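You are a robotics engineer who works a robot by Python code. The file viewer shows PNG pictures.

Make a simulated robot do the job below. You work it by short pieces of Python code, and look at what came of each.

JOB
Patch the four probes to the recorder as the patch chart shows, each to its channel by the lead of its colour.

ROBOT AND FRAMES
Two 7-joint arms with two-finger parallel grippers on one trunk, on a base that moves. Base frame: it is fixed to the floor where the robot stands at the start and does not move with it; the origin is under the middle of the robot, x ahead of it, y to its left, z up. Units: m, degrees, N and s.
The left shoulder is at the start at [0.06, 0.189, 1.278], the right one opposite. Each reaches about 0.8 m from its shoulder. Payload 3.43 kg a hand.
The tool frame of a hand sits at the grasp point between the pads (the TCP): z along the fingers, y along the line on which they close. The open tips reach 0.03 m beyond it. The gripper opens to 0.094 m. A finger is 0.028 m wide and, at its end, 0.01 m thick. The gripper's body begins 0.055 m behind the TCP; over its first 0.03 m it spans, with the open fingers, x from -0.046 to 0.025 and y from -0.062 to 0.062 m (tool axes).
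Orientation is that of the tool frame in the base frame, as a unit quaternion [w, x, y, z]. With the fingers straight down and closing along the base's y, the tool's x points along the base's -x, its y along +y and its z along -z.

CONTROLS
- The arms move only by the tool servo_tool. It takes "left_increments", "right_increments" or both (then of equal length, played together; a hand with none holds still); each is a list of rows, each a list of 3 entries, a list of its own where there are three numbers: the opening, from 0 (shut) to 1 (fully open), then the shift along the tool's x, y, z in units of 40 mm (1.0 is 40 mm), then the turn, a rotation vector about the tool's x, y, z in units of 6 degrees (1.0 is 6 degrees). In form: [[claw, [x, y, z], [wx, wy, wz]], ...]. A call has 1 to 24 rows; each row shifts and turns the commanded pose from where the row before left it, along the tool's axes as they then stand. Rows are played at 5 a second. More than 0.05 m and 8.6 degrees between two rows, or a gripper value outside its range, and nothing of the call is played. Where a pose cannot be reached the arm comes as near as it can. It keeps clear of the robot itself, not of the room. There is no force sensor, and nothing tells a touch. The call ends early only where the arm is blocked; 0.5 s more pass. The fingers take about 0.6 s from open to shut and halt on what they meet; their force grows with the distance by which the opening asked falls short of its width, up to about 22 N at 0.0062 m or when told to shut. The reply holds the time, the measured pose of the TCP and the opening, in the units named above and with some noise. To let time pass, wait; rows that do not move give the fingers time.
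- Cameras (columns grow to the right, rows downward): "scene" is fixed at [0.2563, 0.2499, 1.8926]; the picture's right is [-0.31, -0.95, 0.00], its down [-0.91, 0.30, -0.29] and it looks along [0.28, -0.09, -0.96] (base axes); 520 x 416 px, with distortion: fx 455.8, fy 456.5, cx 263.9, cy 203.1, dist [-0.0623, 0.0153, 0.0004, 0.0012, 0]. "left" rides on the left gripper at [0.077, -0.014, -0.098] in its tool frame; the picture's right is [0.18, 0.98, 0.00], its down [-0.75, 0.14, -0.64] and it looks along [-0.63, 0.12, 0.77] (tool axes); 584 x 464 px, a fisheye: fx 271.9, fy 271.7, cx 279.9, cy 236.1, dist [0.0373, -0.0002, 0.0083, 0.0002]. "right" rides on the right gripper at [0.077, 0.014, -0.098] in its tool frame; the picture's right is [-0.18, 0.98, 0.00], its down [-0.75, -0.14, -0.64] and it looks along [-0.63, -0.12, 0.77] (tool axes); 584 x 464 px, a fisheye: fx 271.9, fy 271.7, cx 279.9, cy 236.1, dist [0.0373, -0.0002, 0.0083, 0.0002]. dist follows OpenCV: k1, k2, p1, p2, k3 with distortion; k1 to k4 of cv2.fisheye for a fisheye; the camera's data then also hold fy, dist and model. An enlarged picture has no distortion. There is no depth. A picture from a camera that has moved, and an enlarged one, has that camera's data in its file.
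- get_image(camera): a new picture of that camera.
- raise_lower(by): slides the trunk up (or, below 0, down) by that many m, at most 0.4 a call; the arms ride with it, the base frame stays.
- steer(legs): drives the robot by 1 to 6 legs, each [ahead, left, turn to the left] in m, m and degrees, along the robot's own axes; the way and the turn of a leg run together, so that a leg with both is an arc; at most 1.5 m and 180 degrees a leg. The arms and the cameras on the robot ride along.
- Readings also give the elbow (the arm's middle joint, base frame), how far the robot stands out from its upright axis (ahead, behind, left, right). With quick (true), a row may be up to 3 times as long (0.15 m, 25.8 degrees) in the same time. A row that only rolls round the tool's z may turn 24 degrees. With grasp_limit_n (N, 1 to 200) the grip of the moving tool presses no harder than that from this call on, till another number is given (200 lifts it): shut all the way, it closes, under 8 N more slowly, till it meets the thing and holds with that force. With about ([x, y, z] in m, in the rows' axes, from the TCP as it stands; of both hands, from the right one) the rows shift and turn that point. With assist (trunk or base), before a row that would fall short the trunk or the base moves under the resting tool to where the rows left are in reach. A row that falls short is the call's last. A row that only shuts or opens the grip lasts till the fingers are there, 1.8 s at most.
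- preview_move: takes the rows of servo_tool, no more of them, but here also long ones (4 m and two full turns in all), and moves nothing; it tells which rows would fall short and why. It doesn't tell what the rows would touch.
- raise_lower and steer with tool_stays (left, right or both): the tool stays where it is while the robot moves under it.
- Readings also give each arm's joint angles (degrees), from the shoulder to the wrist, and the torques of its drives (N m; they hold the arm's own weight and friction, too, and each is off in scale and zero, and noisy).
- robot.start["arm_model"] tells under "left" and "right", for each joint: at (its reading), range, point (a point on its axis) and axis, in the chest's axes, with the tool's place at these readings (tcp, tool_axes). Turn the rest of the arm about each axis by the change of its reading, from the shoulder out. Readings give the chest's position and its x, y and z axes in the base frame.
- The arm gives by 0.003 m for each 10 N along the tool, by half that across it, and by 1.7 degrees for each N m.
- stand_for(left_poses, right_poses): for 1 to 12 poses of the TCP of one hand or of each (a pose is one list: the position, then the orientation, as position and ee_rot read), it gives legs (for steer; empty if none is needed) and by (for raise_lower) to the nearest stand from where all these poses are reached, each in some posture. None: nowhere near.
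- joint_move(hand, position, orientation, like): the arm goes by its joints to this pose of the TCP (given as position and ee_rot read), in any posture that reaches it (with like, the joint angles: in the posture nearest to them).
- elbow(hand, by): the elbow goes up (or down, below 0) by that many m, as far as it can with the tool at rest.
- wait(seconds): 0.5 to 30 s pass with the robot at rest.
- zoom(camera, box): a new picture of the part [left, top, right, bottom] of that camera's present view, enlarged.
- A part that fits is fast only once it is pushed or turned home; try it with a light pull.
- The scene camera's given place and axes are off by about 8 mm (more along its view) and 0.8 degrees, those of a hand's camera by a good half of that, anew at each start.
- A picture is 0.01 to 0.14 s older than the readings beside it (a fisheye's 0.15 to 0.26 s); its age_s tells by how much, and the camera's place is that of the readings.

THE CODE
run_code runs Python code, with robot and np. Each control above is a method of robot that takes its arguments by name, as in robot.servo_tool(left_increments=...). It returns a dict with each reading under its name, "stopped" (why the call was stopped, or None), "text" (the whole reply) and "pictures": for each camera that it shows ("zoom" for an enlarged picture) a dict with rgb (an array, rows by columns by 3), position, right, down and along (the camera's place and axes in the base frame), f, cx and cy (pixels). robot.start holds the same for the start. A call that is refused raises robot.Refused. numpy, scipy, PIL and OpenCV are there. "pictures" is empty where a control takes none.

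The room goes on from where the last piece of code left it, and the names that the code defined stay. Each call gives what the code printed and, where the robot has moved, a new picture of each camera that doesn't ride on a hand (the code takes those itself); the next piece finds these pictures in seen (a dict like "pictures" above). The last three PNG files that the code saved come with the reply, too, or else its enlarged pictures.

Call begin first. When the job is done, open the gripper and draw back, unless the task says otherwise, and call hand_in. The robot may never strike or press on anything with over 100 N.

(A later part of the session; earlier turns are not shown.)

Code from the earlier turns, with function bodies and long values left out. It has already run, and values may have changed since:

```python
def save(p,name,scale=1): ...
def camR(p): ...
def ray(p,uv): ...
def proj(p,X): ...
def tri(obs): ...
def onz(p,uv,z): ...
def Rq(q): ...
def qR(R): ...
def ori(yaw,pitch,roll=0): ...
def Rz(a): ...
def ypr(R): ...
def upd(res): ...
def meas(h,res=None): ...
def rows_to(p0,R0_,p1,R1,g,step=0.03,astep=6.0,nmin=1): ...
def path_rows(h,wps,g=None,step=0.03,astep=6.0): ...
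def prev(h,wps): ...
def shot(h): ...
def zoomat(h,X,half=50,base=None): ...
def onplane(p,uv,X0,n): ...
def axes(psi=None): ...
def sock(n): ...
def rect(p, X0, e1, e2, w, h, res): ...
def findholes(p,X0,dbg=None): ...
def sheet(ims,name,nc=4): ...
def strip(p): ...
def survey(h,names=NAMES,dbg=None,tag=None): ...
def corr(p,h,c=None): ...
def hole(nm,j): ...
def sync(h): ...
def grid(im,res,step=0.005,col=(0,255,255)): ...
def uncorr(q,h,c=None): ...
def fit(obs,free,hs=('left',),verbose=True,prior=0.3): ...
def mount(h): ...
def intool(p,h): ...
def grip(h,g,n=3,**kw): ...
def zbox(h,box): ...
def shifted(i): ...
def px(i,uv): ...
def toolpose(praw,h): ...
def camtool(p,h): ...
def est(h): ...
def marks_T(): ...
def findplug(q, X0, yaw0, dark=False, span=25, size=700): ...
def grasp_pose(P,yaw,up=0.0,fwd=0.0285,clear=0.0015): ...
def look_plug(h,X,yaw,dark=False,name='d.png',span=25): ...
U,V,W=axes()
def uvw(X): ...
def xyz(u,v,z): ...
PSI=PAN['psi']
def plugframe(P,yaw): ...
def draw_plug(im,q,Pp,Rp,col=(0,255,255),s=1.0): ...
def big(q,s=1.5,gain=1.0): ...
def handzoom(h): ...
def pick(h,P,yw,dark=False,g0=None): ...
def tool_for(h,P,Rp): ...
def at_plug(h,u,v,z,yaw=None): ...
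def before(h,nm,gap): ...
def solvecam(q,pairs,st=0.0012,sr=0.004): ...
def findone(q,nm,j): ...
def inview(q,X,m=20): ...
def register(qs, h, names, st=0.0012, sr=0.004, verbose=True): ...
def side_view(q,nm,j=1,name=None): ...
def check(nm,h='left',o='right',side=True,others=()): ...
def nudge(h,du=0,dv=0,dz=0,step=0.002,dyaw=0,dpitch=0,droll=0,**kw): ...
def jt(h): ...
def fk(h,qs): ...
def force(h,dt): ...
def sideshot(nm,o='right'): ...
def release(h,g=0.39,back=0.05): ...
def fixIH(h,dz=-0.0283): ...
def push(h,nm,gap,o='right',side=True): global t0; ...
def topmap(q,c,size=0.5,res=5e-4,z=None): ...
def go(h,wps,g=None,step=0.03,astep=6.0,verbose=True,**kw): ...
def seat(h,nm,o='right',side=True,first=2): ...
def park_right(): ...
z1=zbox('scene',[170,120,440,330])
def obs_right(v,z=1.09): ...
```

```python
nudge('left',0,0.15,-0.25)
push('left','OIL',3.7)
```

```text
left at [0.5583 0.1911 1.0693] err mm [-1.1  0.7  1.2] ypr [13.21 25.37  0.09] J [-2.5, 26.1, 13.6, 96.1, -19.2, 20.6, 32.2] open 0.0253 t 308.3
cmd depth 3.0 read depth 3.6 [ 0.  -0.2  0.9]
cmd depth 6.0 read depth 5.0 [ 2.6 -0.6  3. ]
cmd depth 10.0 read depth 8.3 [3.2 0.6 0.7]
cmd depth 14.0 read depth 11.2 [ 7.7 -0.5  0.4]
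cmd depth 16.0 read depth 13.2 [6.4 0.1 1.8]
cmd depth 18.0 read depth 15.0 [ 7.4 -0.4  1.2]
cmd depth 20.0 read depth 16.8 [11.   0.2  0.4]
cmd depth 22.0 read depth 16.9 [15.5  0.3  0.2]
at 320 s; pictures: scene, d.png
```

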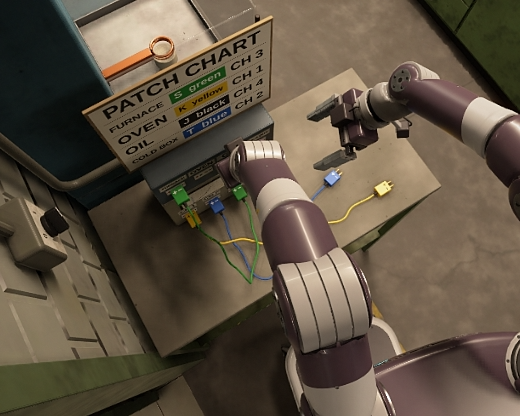

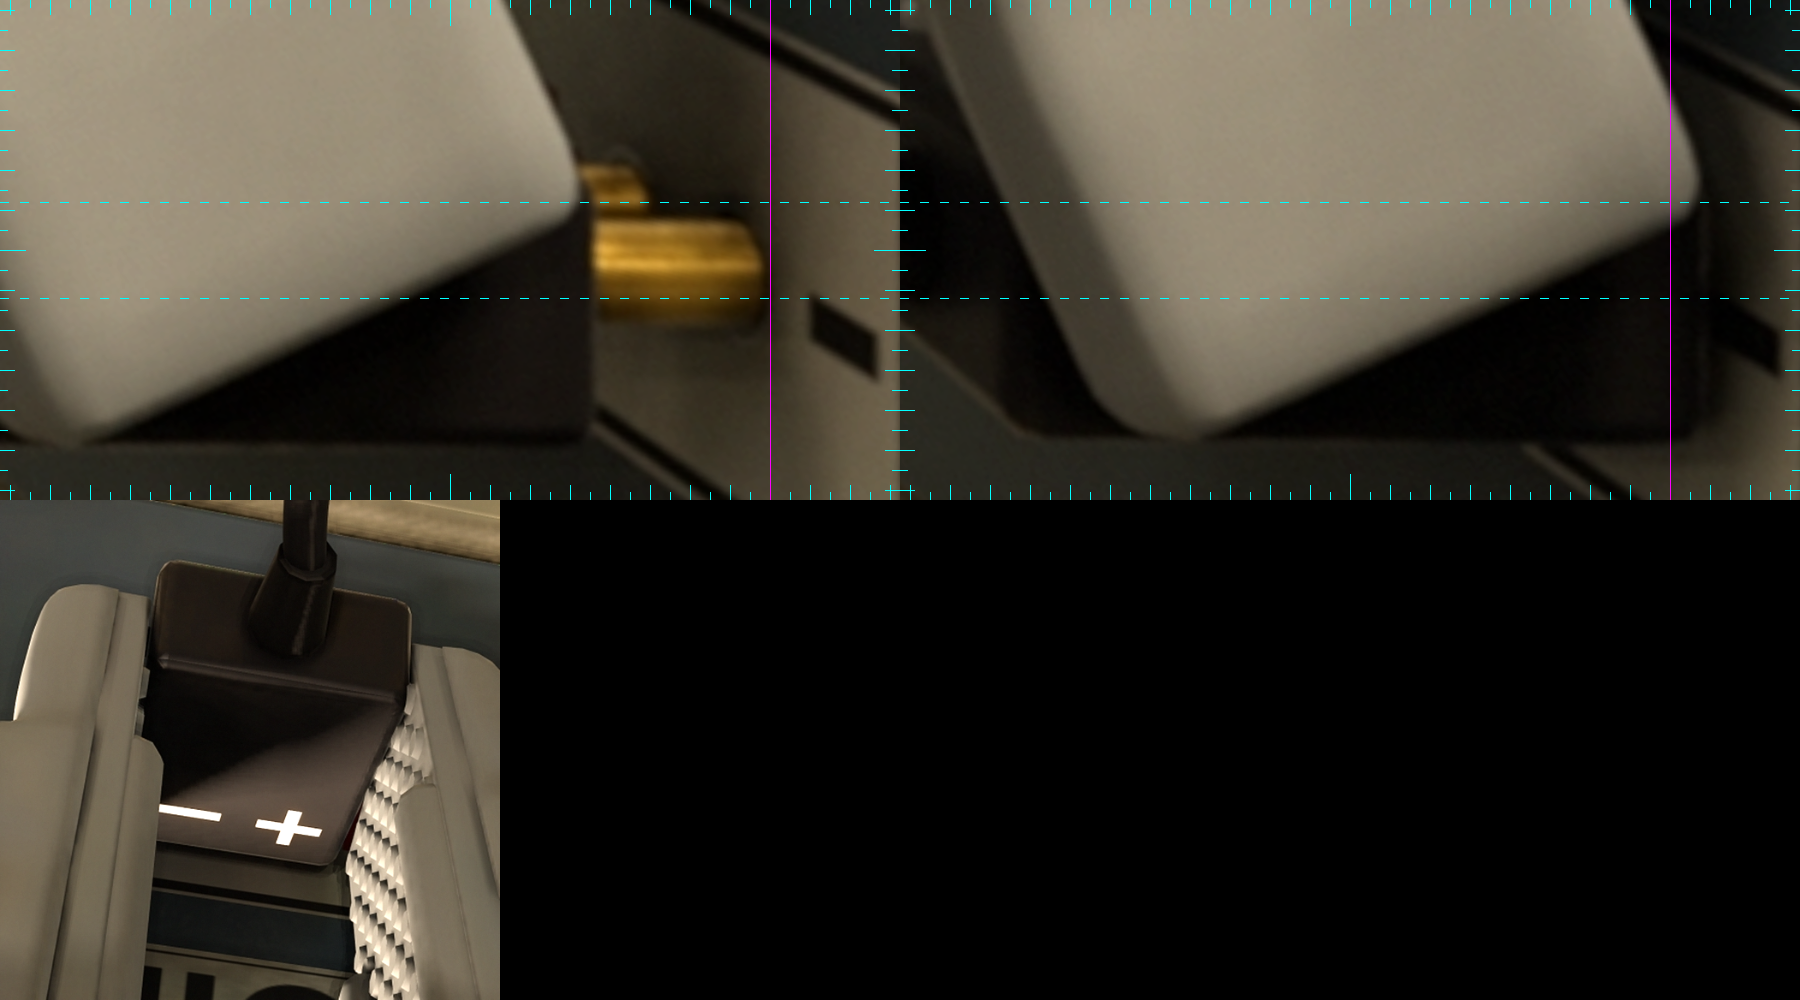

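```python
ims=seat('left','OIL',first=0)
release('left')
upd(robot.wait(seconds=0.5)); br=shot('right'); zr=zoomat('right',sock('OIL')-U*0.02,48,corr(br,'right'))
sheet(ims+[big(zr,1,1.3),big(br,1.25,1.2)],'e.png',2)
def park_right():
    sync('right'); go('right',[(xyz(-0.13,-0.35,1.10),ori(PSI+35,22)),(np.array([0.38,-0.44,1.10]),ori(0,0))])
park_right()
Pk=xyz(-0.177,-0.359,0)
wp=[(xyz(-0.10,-0.16,1.11),ori(-25,20)),(xyz(-0.16,-0.30,1.0),ori(-70,25)),grasp_pose(Pk,-76,up=0.05)]
t=prev('left',wp+[grasp_pose(Pk,-76)]); print(t)
if 'every row' in t:
    go('left',wp); P,yw,b=look_plug('left',xyz(-0.177,-0.351,0),-76,dark=True); print(uvw(P)); save(zbox('scene',[170,100,440,310]),'z1.png',2)
```

```text
0 [15.4  0.2  0.5] [-0.0297 -0.0293  1.0693]
-6 [3.1 0.2 2.3] [-0.03   -0.0293  1.0689]
-3 [-5.4  0.3  2.5] [-0.0306 -0.0293  1.0688]
left at [0.5367 0.1853 1.115 ] err mm [-1.5 -1.4  1.7] ypr [13.18 25.36 -0.02] J [-3.4, 19.0, 11.9, 100.0, -16.3, 25.6, 29.8] open 0.0371 t 326.2
right at [ 0.3774 -0.4411  1.0999] err mm [-2.6 -1.1 -0.1] ypr [-0.34  0.11  0.34] J [38.8, 15.7, 21.7, 89.6, 0.5, 52.9, -38.8] open 0.0941 t 330.8
every row is in reach
left at [ 0.4989 -0.13    0.9063] err mm [-1.9  0.2  1.1] ypr [-76.09  25.01   0.08] J [-29.3, 53.3, 21.8, 68.7, 45.7, 25.3, -86.8] open 0.0371 t 335.6
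plug [ 0.5049 -0.1574  0.8272] -76.25 0.98
[-0.1797 -0.3579  0.8272]
at 336 s; pictures: scene, e.png, d.png, z1.png
```

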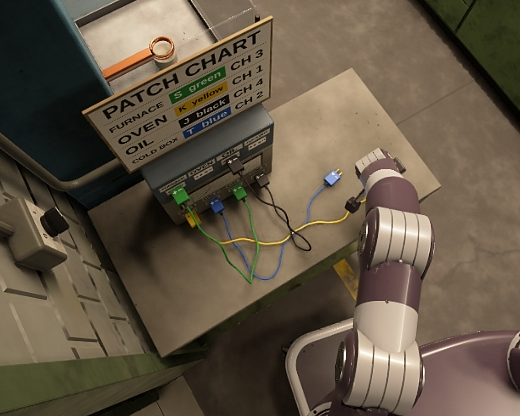

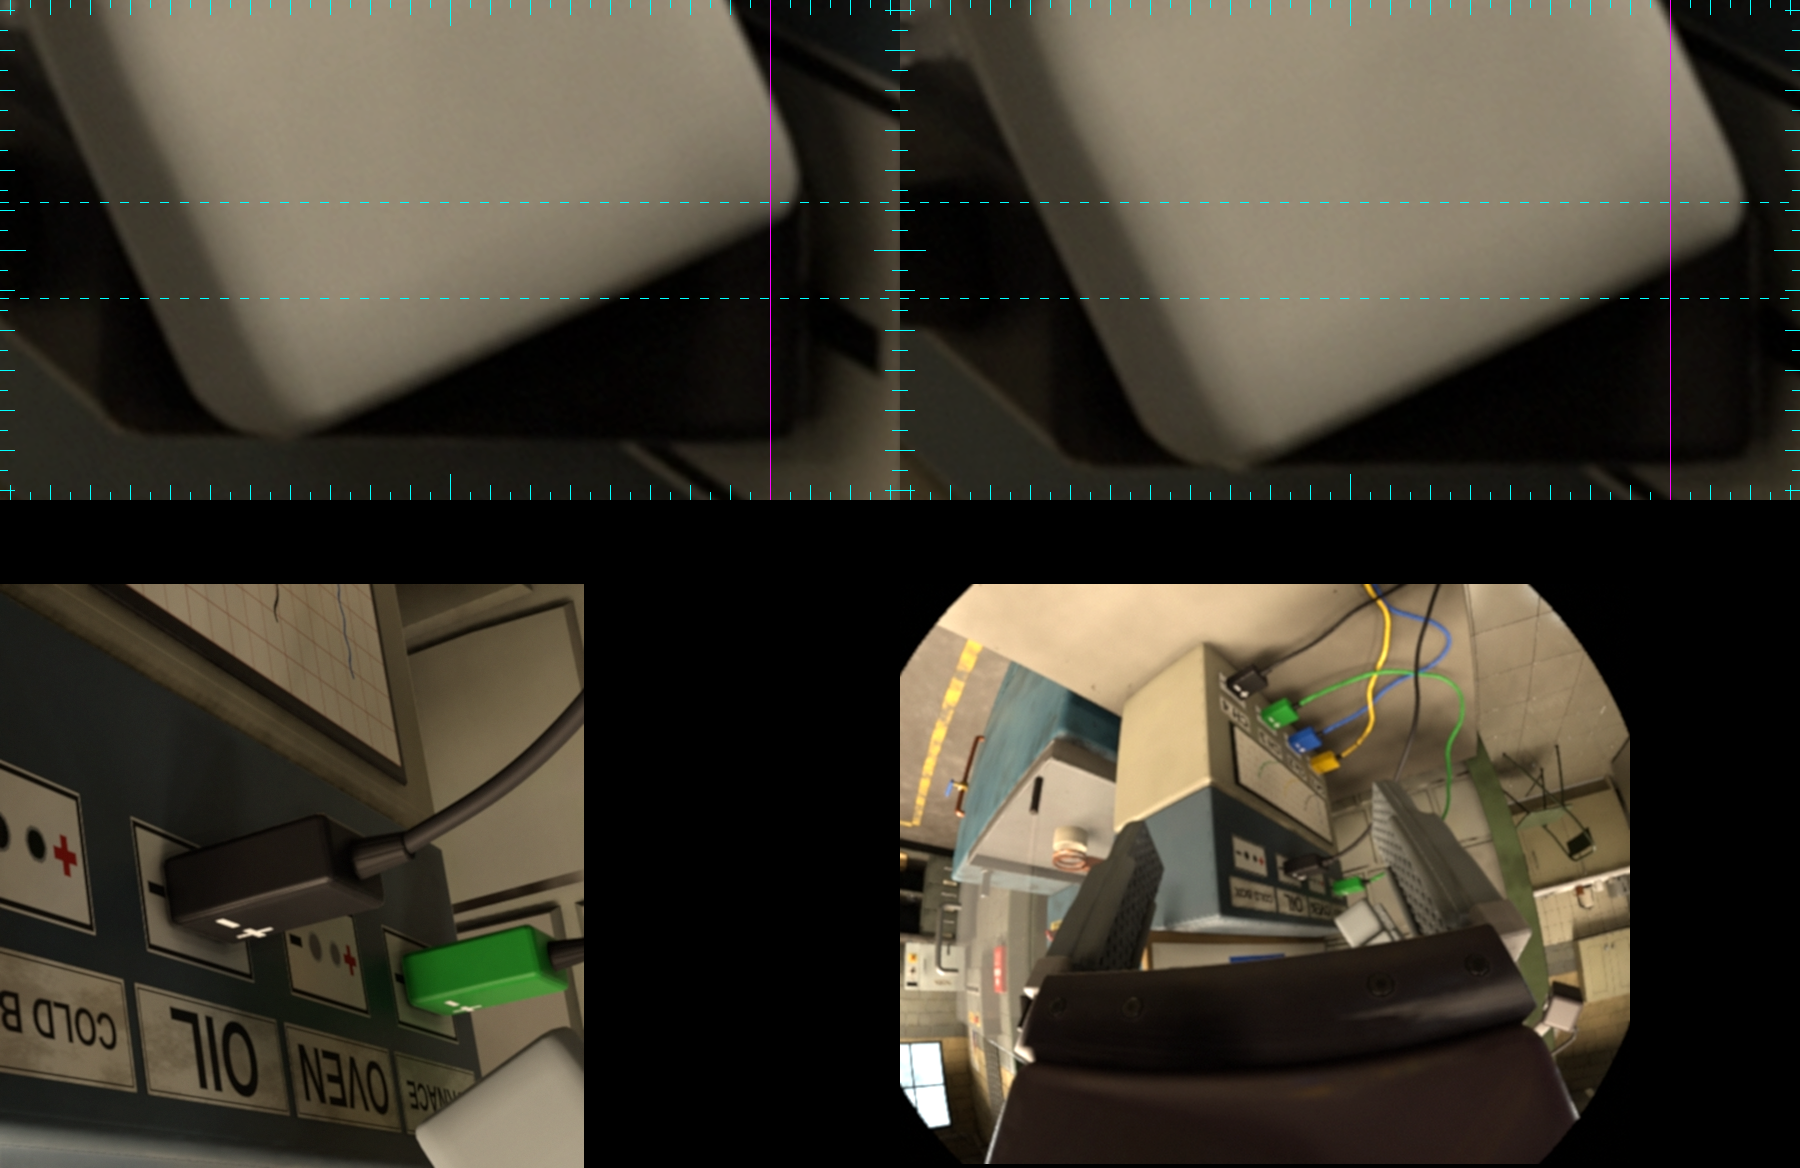

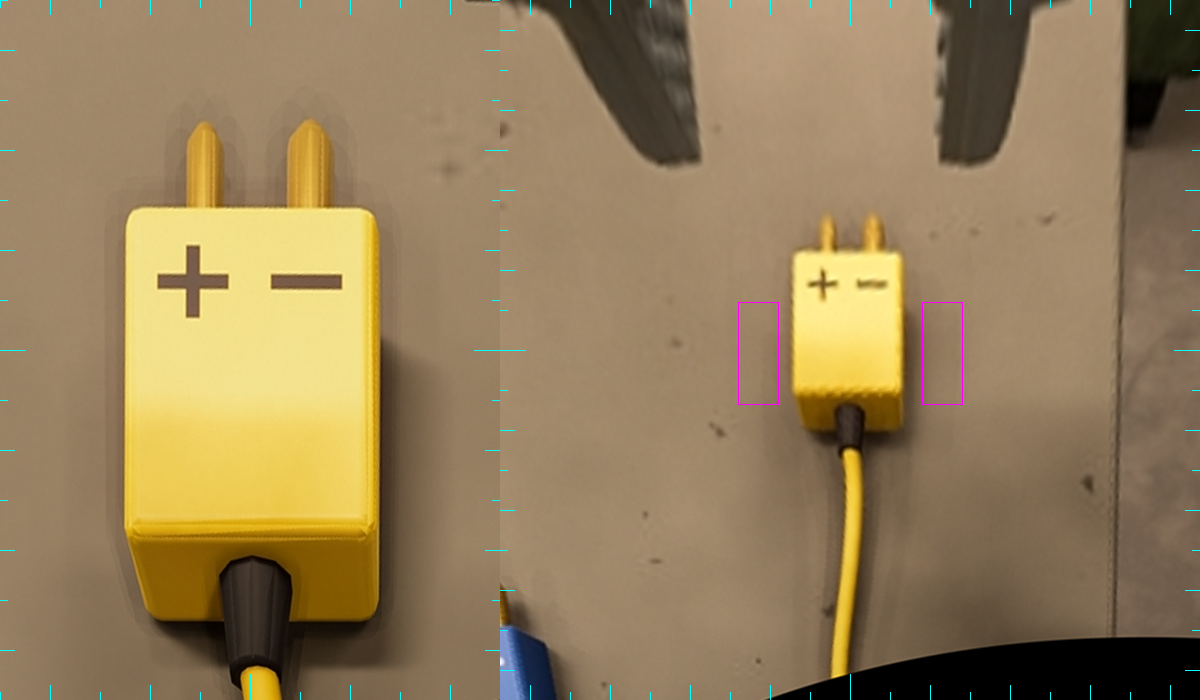

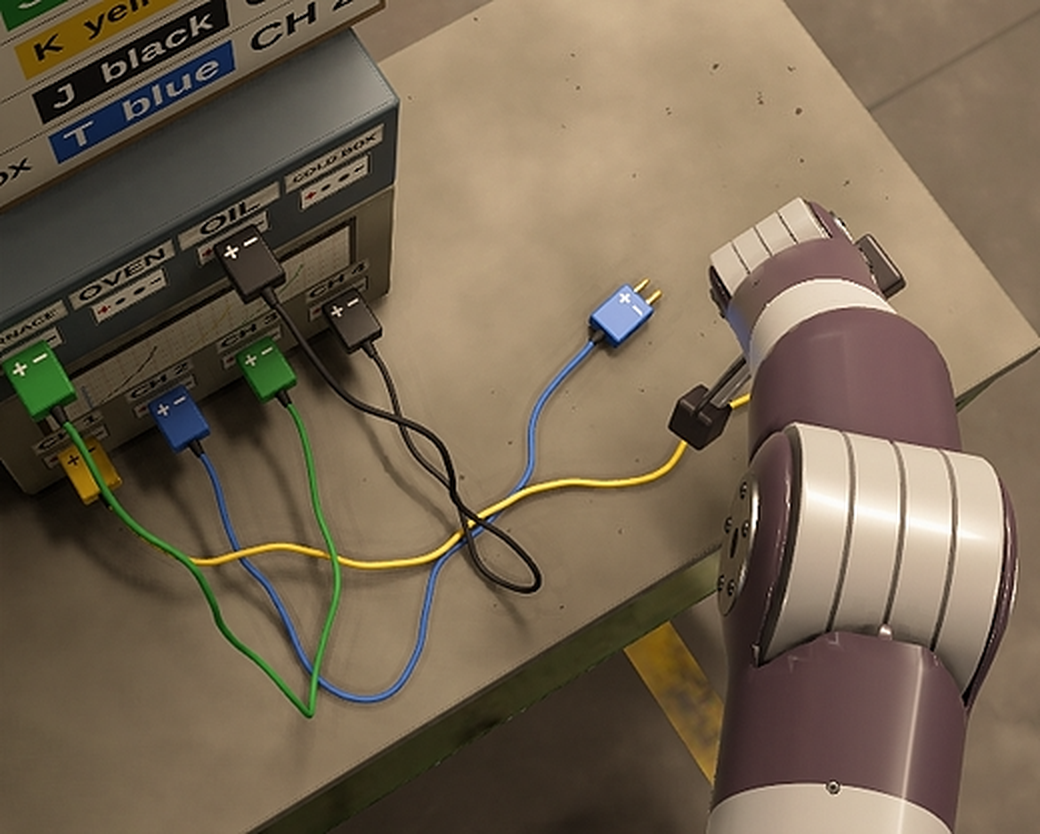

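```python
z0,z1=pick('left',P,yw,dark=True); fixIH('left',-0.0283)
wpA=[at_plug('left',-0.26,-0.27,0.86,-85),at_plug('left',-0.31,-0.14,0.865,-88)]
wpB=[(xyz(-0.30,-0.06,1.02),ori(-70,15)),(xyz(-0.21,-0.01,1.11),ori(-30,10)),(xyz(-0.11,0.03,1.10),ori(PSI,18)),before('left','OVEN',0.035)]
print(prev('left',wpA+wpB))
```

```text
left at [ 0.4987 -0.1265  0.8644] err mm [0.6 3.2 1.2] ypr [-76.09  24.86   0.1 ] J [-29.0, 57.4, 24.0, 64.8, 49.3, 24.0, -91.1] open 0.0371 t 337.4
again [ 0.5058 -0.1571  0.8272] -76.5 0.982
left at [ 0.4986 -0.1283  0.8551] err mm [-0.6  1.  -0.1] ypr [-76.68  24.83   0.06] J [-29.1, 58.7, 24.3, 63.5, 49.8, 23.9, -92.0] open 0.0371 t 338.9
tcp [ 0.4985 -0.129   0.8541] [-76.5605  24.8728   0.1826]
opening 0.0249
gripped [ 0.5049 -0.1579  0.8272] -76.25 0.524
in hand (array([-0.0146, -0.0002,  0.0371]), array([[-0.9078,  0.004 , -0.4194],
       [ 0.0049,  1.    , -0.0009],
       [ 0.4194, -0.0029, -0.9078]]))
left at [ 0.4988 -0.1274  0.8746] err mm [ 0.4  2.5 -0.2] ypr [-76.49  24.85   0.18] J [-29.1, 56.1, 23.4, 65.8, 47.6, 24.7, -89.5] open 0.0249 t 342.1
in hand [-0.0154  0.0003  0.0383]
every row is in reach
at 343 s; pictures: scene, d.png
```

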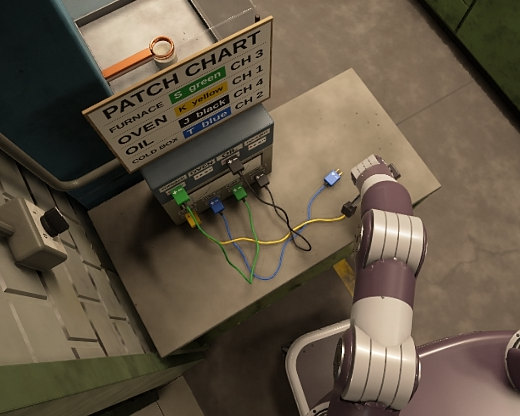

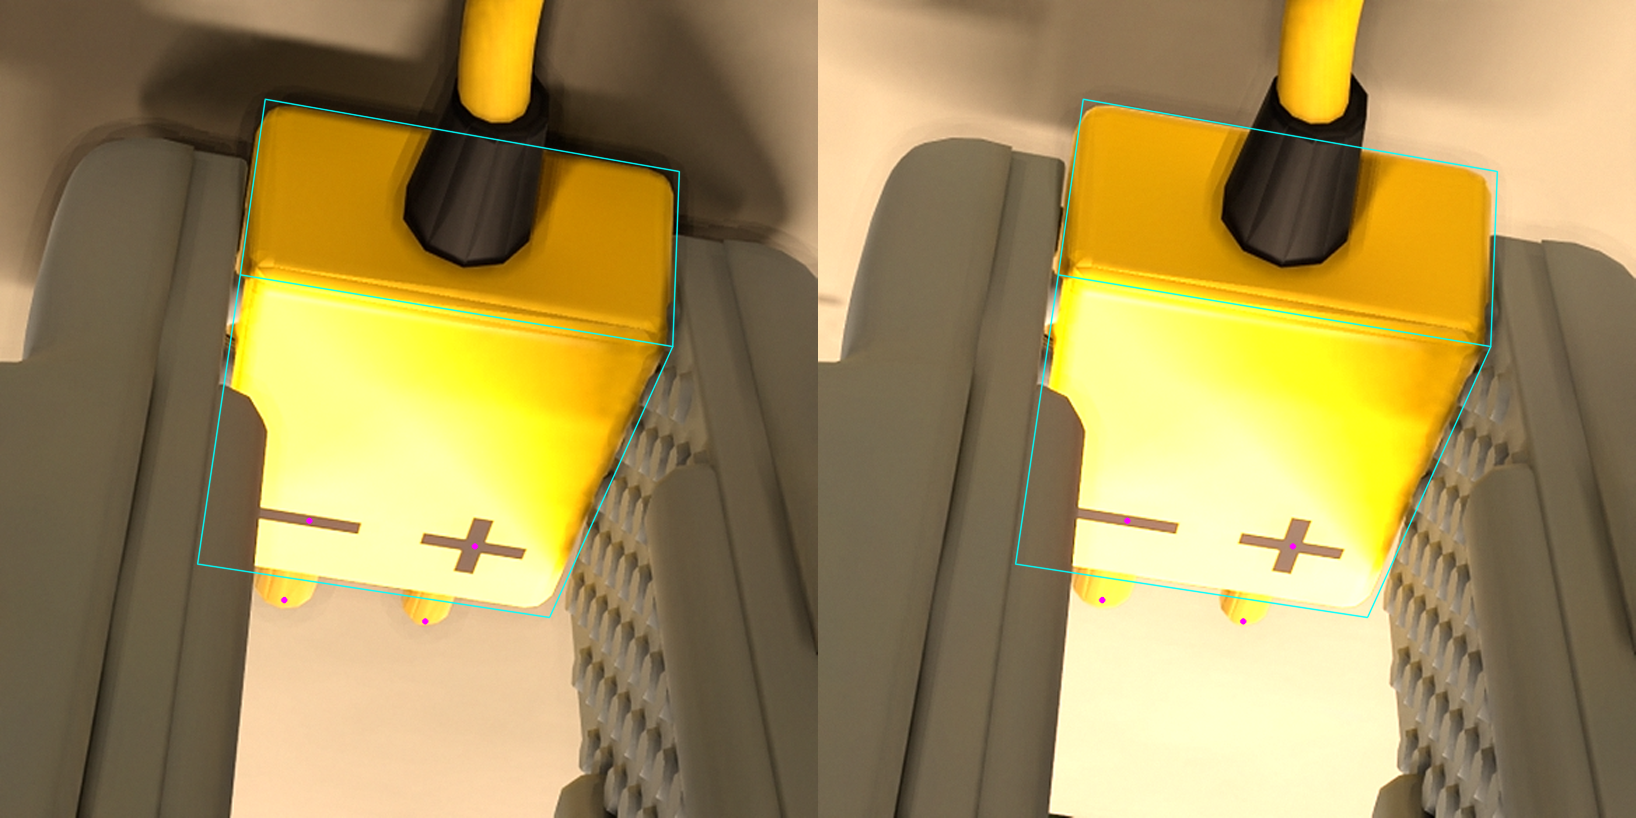

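```python
go('left',wpA[:1],step=0.01,astep=3); z1=zbox('scene',[170,120,440,330])
go('left',wpA[1:],step=0.01,astep=3); z2=zbox('scene',[170,120,440,330])
sheet([big(z1,1.7),big(z2,1.7)],'z1.png',2)
```

```text
left at [ 0.405  -0.0584  0.8892] err mm [0.7 1.2 0.9] ypr [-85.39  24.84  -0.18] J [-25.3, 28.8, 51.4, 77.8, 68.1, 23.2, -124.0] open 0.0249 t 345.4
left at [0.3289 0.0578 0.8948] err mm [0.7 1.6 1.5] ypr [-88.4   25.08  -0.27] J [-9.2, 5.5, 74.0, 88.1, 73.8, 25.7, -150.2] open 0.0249 t 348.7
at 349 s; pictures: scene, z1.png
```

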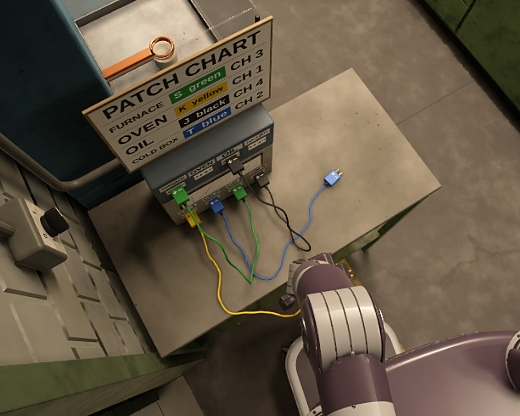

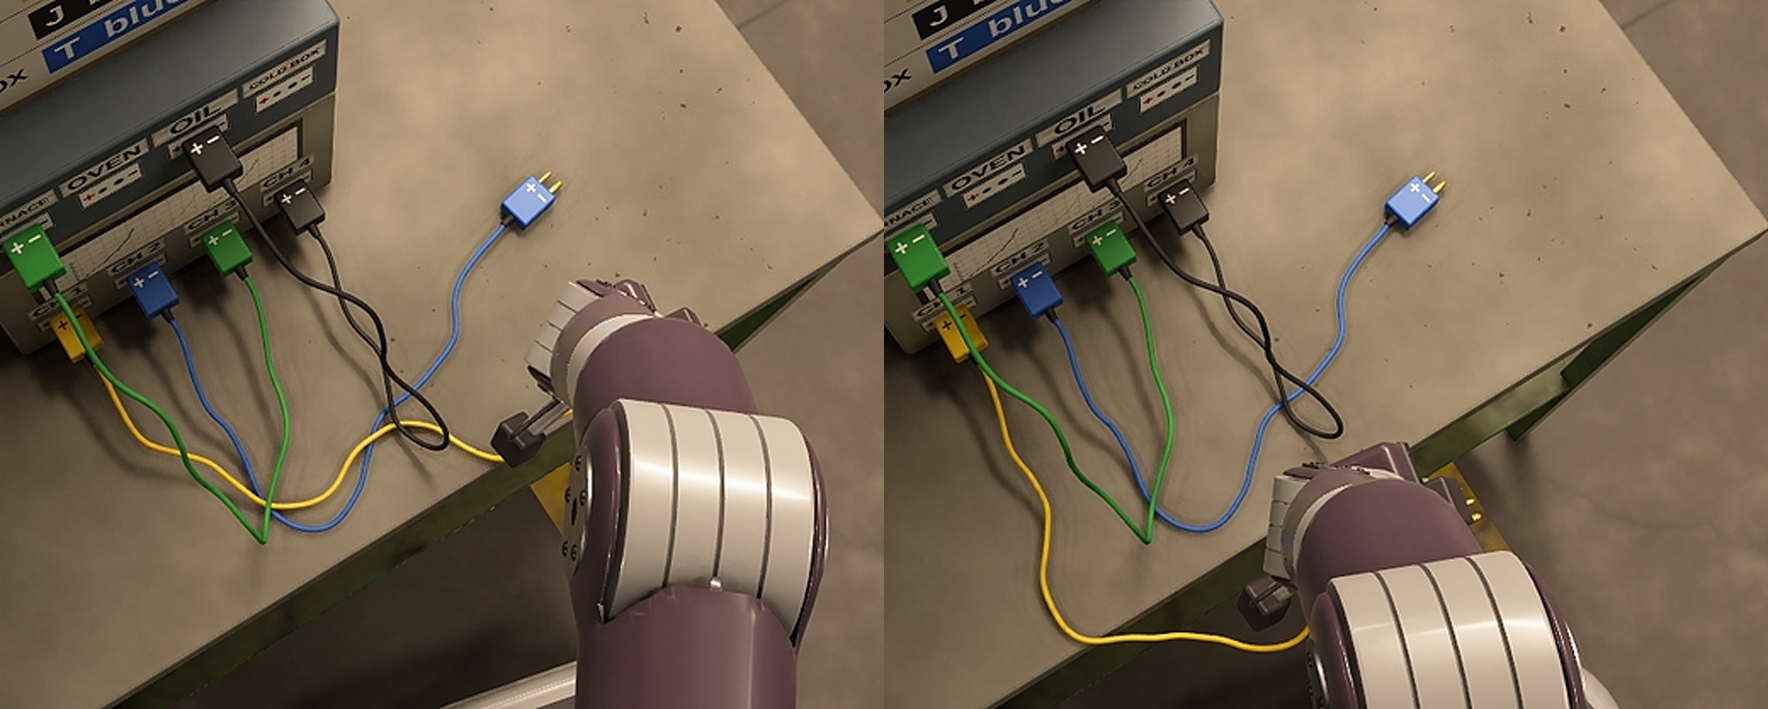

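```python
go('left',wpB[:2],step=0.014,astep=3.5); z1=zbox('scene',[140,130,410,340])
go('left',wpB[2:],step=0.01,astep=3); z2=zbox('scene',[140,130,410,340])
sheet([big(z1,1.7),big(z2,1.7)],'z1.png',2); b=est('left'); save(b,'l.png',1.5)
```

```text
left at [0.3989 0.179  1.11  ] err mm [0.8 3.8 0. ] ypr [-29.91  10.08   0.08] J [1.7, 5.6, 10.4, 119.5, 9.0, 36.1, -38.6] open 0.0249 t 354.2
left at [0.5303 0.2497 1.0654] err mm [ 0.3  2.6 -1.8] ypr [12.32 25.2  -0.17] J [6.5, 22.8, 12.9, 103.2, -7.8, 16.0, 12.9] open 0.0249 t 358.9
at 359 s; pictures: scene, z1.png, l.png
```

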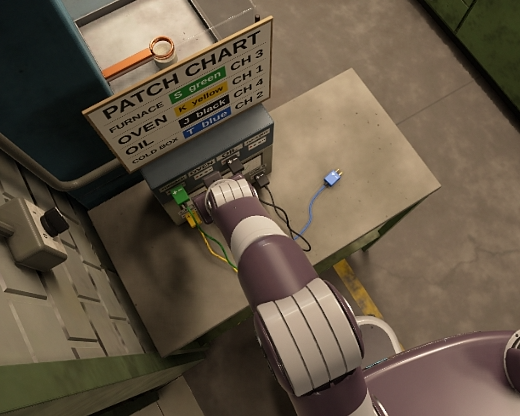

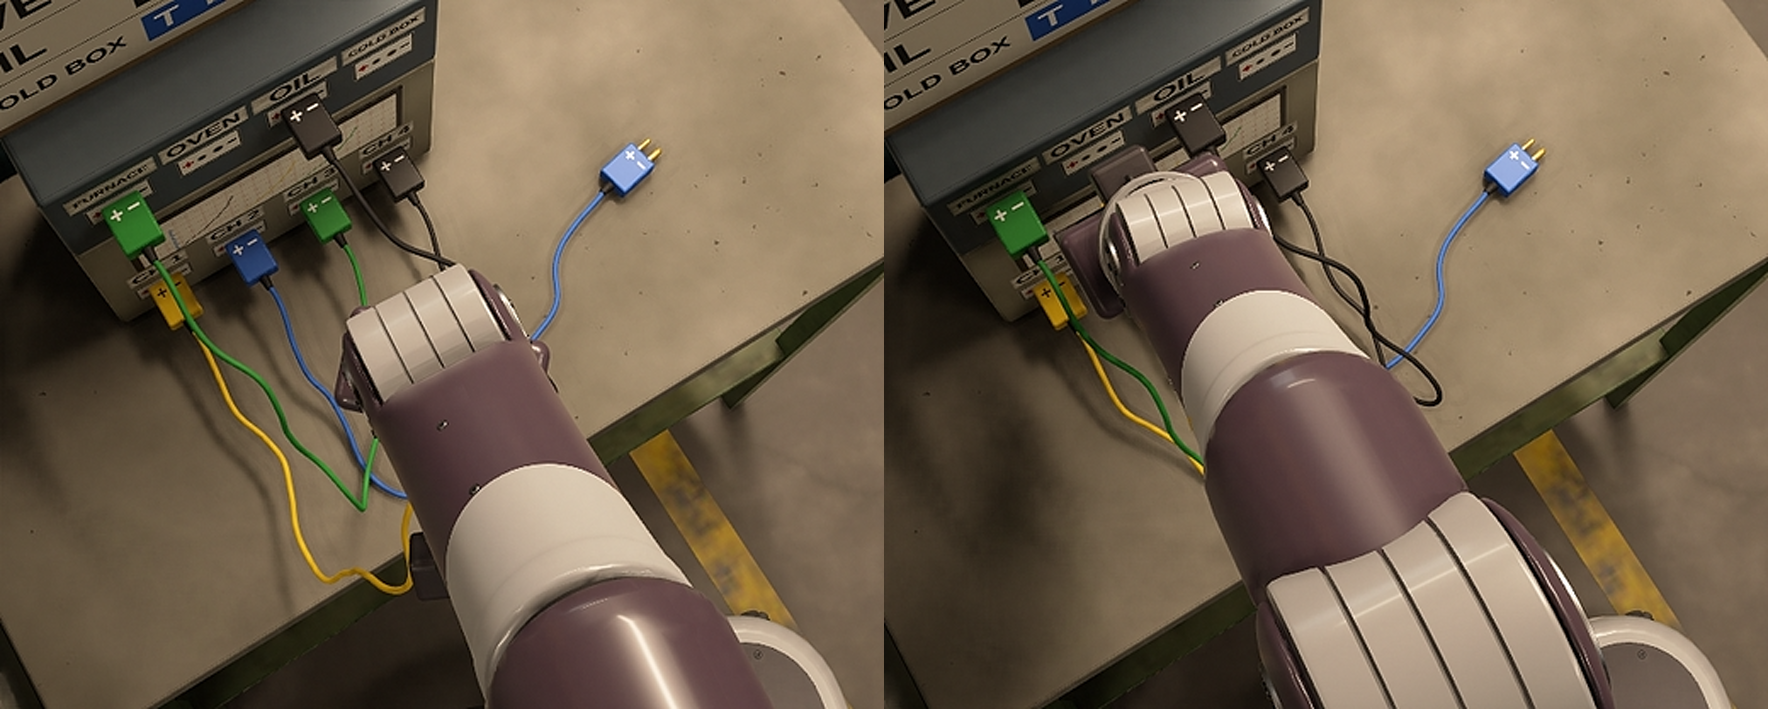

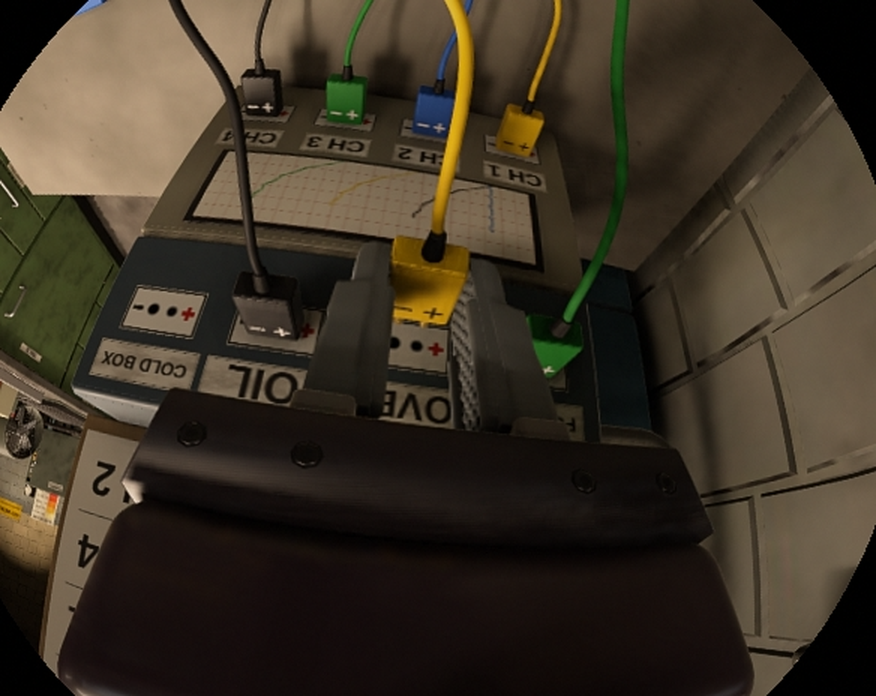

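```python
obs_right(-0.17,1.125)
go('left',[before('left','OVEN',0.0148+0.008)],step=0.005)
check('OVEN',others=['COLD'])
```

```text
-0.075 64 36
right at [0.5603 0.0509 1.1255] err mm [-5.   1.8  0.5] ypr [77.1  35.96  0.26] J [-14.4, 31.6, 21.1, 64.0, 41.2, 52.7, -85.2] open 0.0941 t 363.5
left at [0.5412 0.2495 1.0687] err mm [-0.7 -0.3  1.5] ypr [12.32 24.62 -0.1 ] J [6.1, 24.4, 12.1, 100.7, -8.0, 18.3, 13.3] open 0.0249 t 364.9
left holes [('OVEN', 0, [np.float64(-0.0), np.float64(0.6)]), ('COLD', 0, [np.float64(0.7), np.float64(0.8)]), ('COLD', 1, [np.float64(0.7), np.float64(0.8)])] maxres 0.01
tips rel. socket u,v,z mm [-8.49 -1.16 -0.1 ] roll,pitch,yaw [-0.01  0.23 -0.31]
right holes [('OVEN', 0, [np.float64(3.3), np.float64(-2.4)]), ('OVEN', 1, [np.float64(3.1), np.float64(-2.4)])] maxres 0.01
at 365 s; pictures: scene, d.png
```

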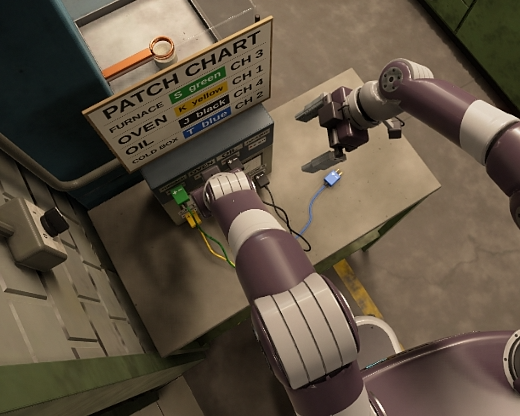

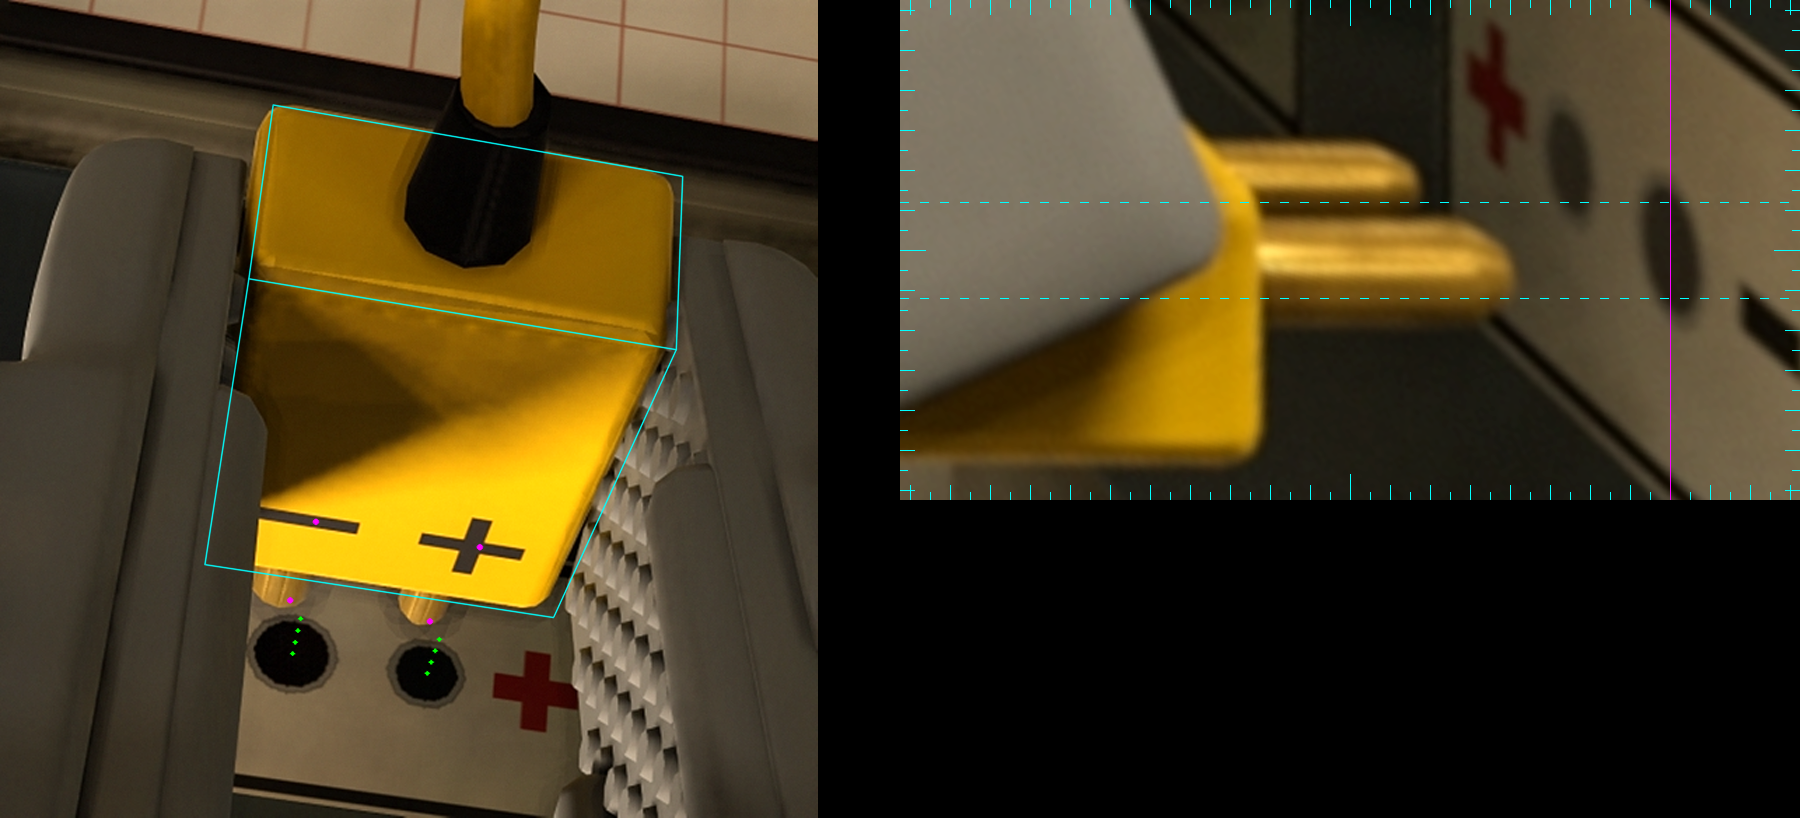

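```python
nudge('left',5,1.8,0.3,dyaw=0.4)
check('OVEN',others=['COLD'])
```

```text
left at [0.5462 0.2518 1.0697] err mm [-0.1  0.4  2.1] ypr [12.87 24.72 -0.24] J [6.2, 25.2, 11.7, 99.5, -8.0, 19.3, 13.7] open 0.0249 t 366.5
left holes [('COLD', 0, [np.float64(0.2), np.float64(-0.1)]), ('COLD', 1, [np.float64(0.3), np.float64(-0.1)])] maxres 0.02
tips rel. socket u,v,z mm [-3.57 -0.73  0.4 ] roll,pitch,yaw [-0.13  0.17  0.23]
right holes [('OVEN', 1, [np.float64(3.5), np.float64(-2.6)])] maxres 0.0
at 367 s; pictures: scene, d.png
```

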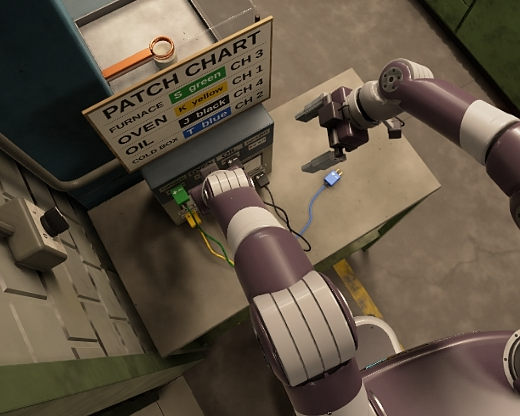

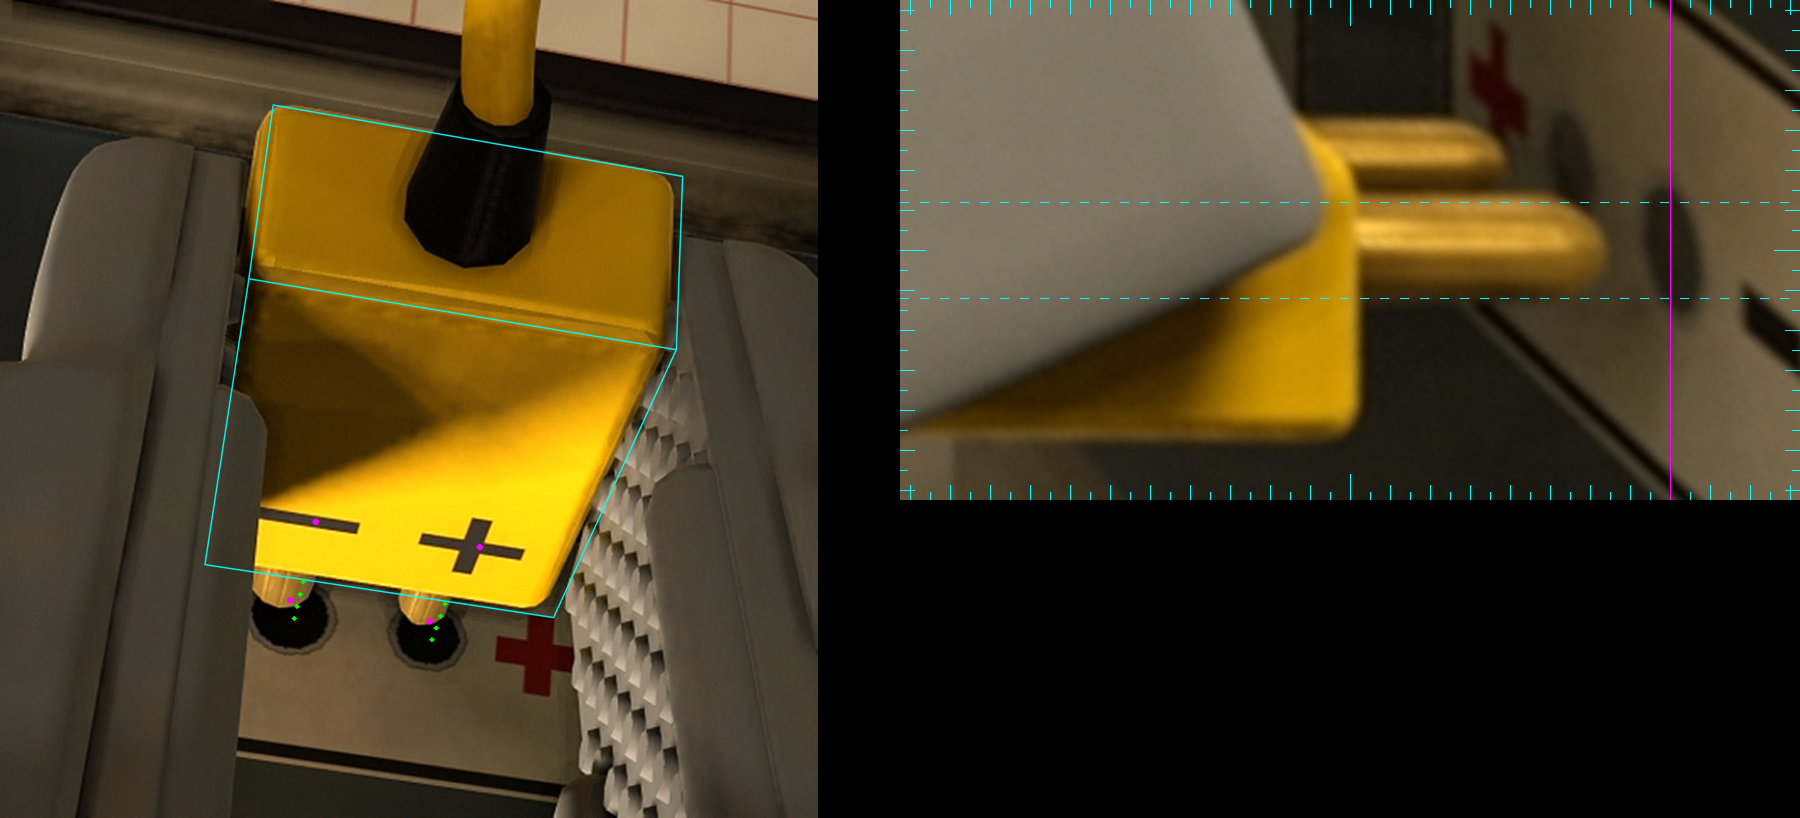

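```python
nudge('left',0,1.0,-0.6)
check('OVEN',others=['COLD'])
```

```text
left at [0.544  0.2521 1.0682] err mm [-2.3  1.1  1.1] ypr [12.9  24.51 -0.1 ] J [6.3, 25.1, 11.8, 99.7, -7.9, 19.0, 13.5] open 0.0249 t 367.5
left holes [('COLD', 0, [np.float64(1.6), np.float64(0.8)]), ('COLD', 1, [np.float64(1.7), np.float64(0.9)])] maxres 0.01
tips rel. socket u,v,z mm [-4.85  0.92  0.26] roll,pitch,yaw [-0.14  0.27  0.25]
right holes [('OVEN', 1, [np.float64(3.5), np.float64(-2.5)])] maxres 0.0
at 368 s; pictures: scene, d.png
```

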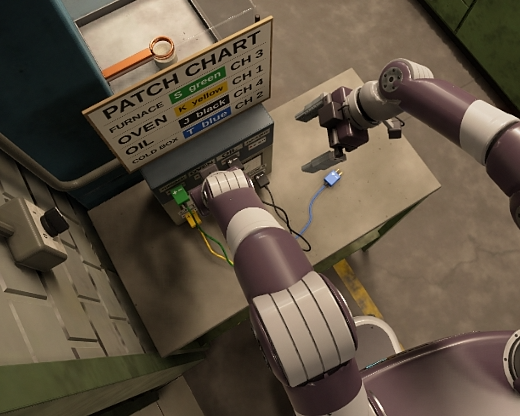

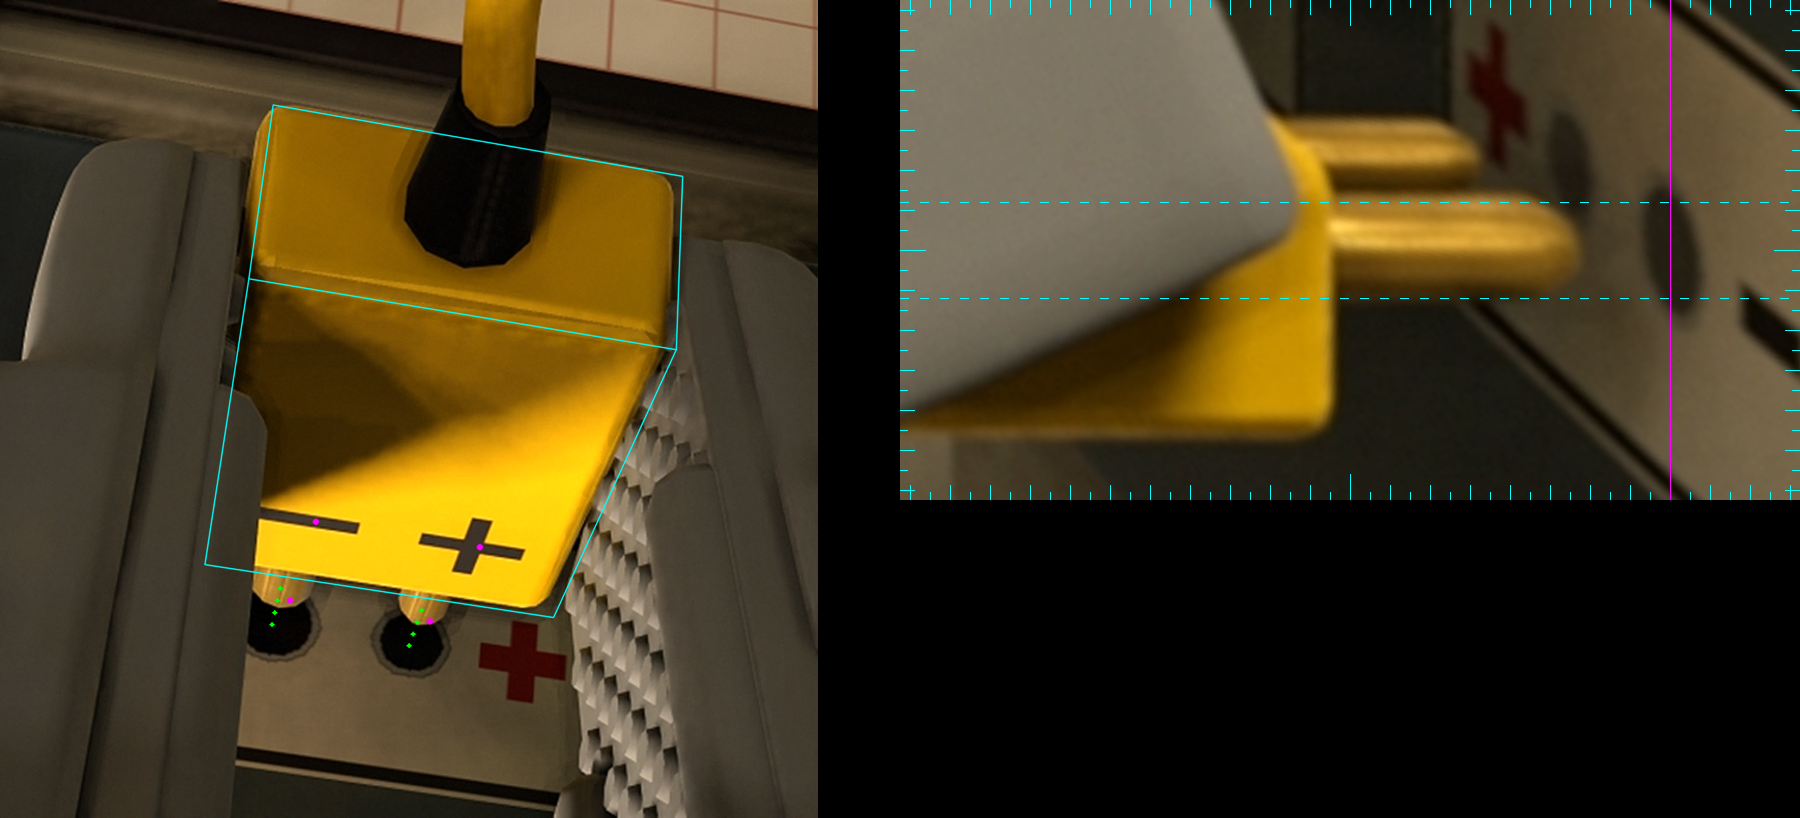

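```python
push('left','OVEN',4.4)
```

```text
cmd depth 3.0 read depth 4.4 [ 0.3  0.2 -0.1]
cmd depth 6.0 read depth 5.5 [ 2.9  0.7 -1. ]
cmd depth 10.0 read depth 8.8 [ 3.8  1.  -0.6]
cmd depth 14.0 read depth 11.5 [ 8.7  0.2 -2.6]
cmd depth 16.0 read depth 14.4 [ 6.5 -0.3 -0.7]
cmd depth 18.0 read depth 16.2 [ 7.3  0.5 -0.4]
cmd depth 20.0 read depth 16.2 [12.2 -0.5 -2.3]
cmd depth 22.0 read depth 16.4 [16.1 -0.7 -2.2]
at 378 s; pictures: scene, d.png
```

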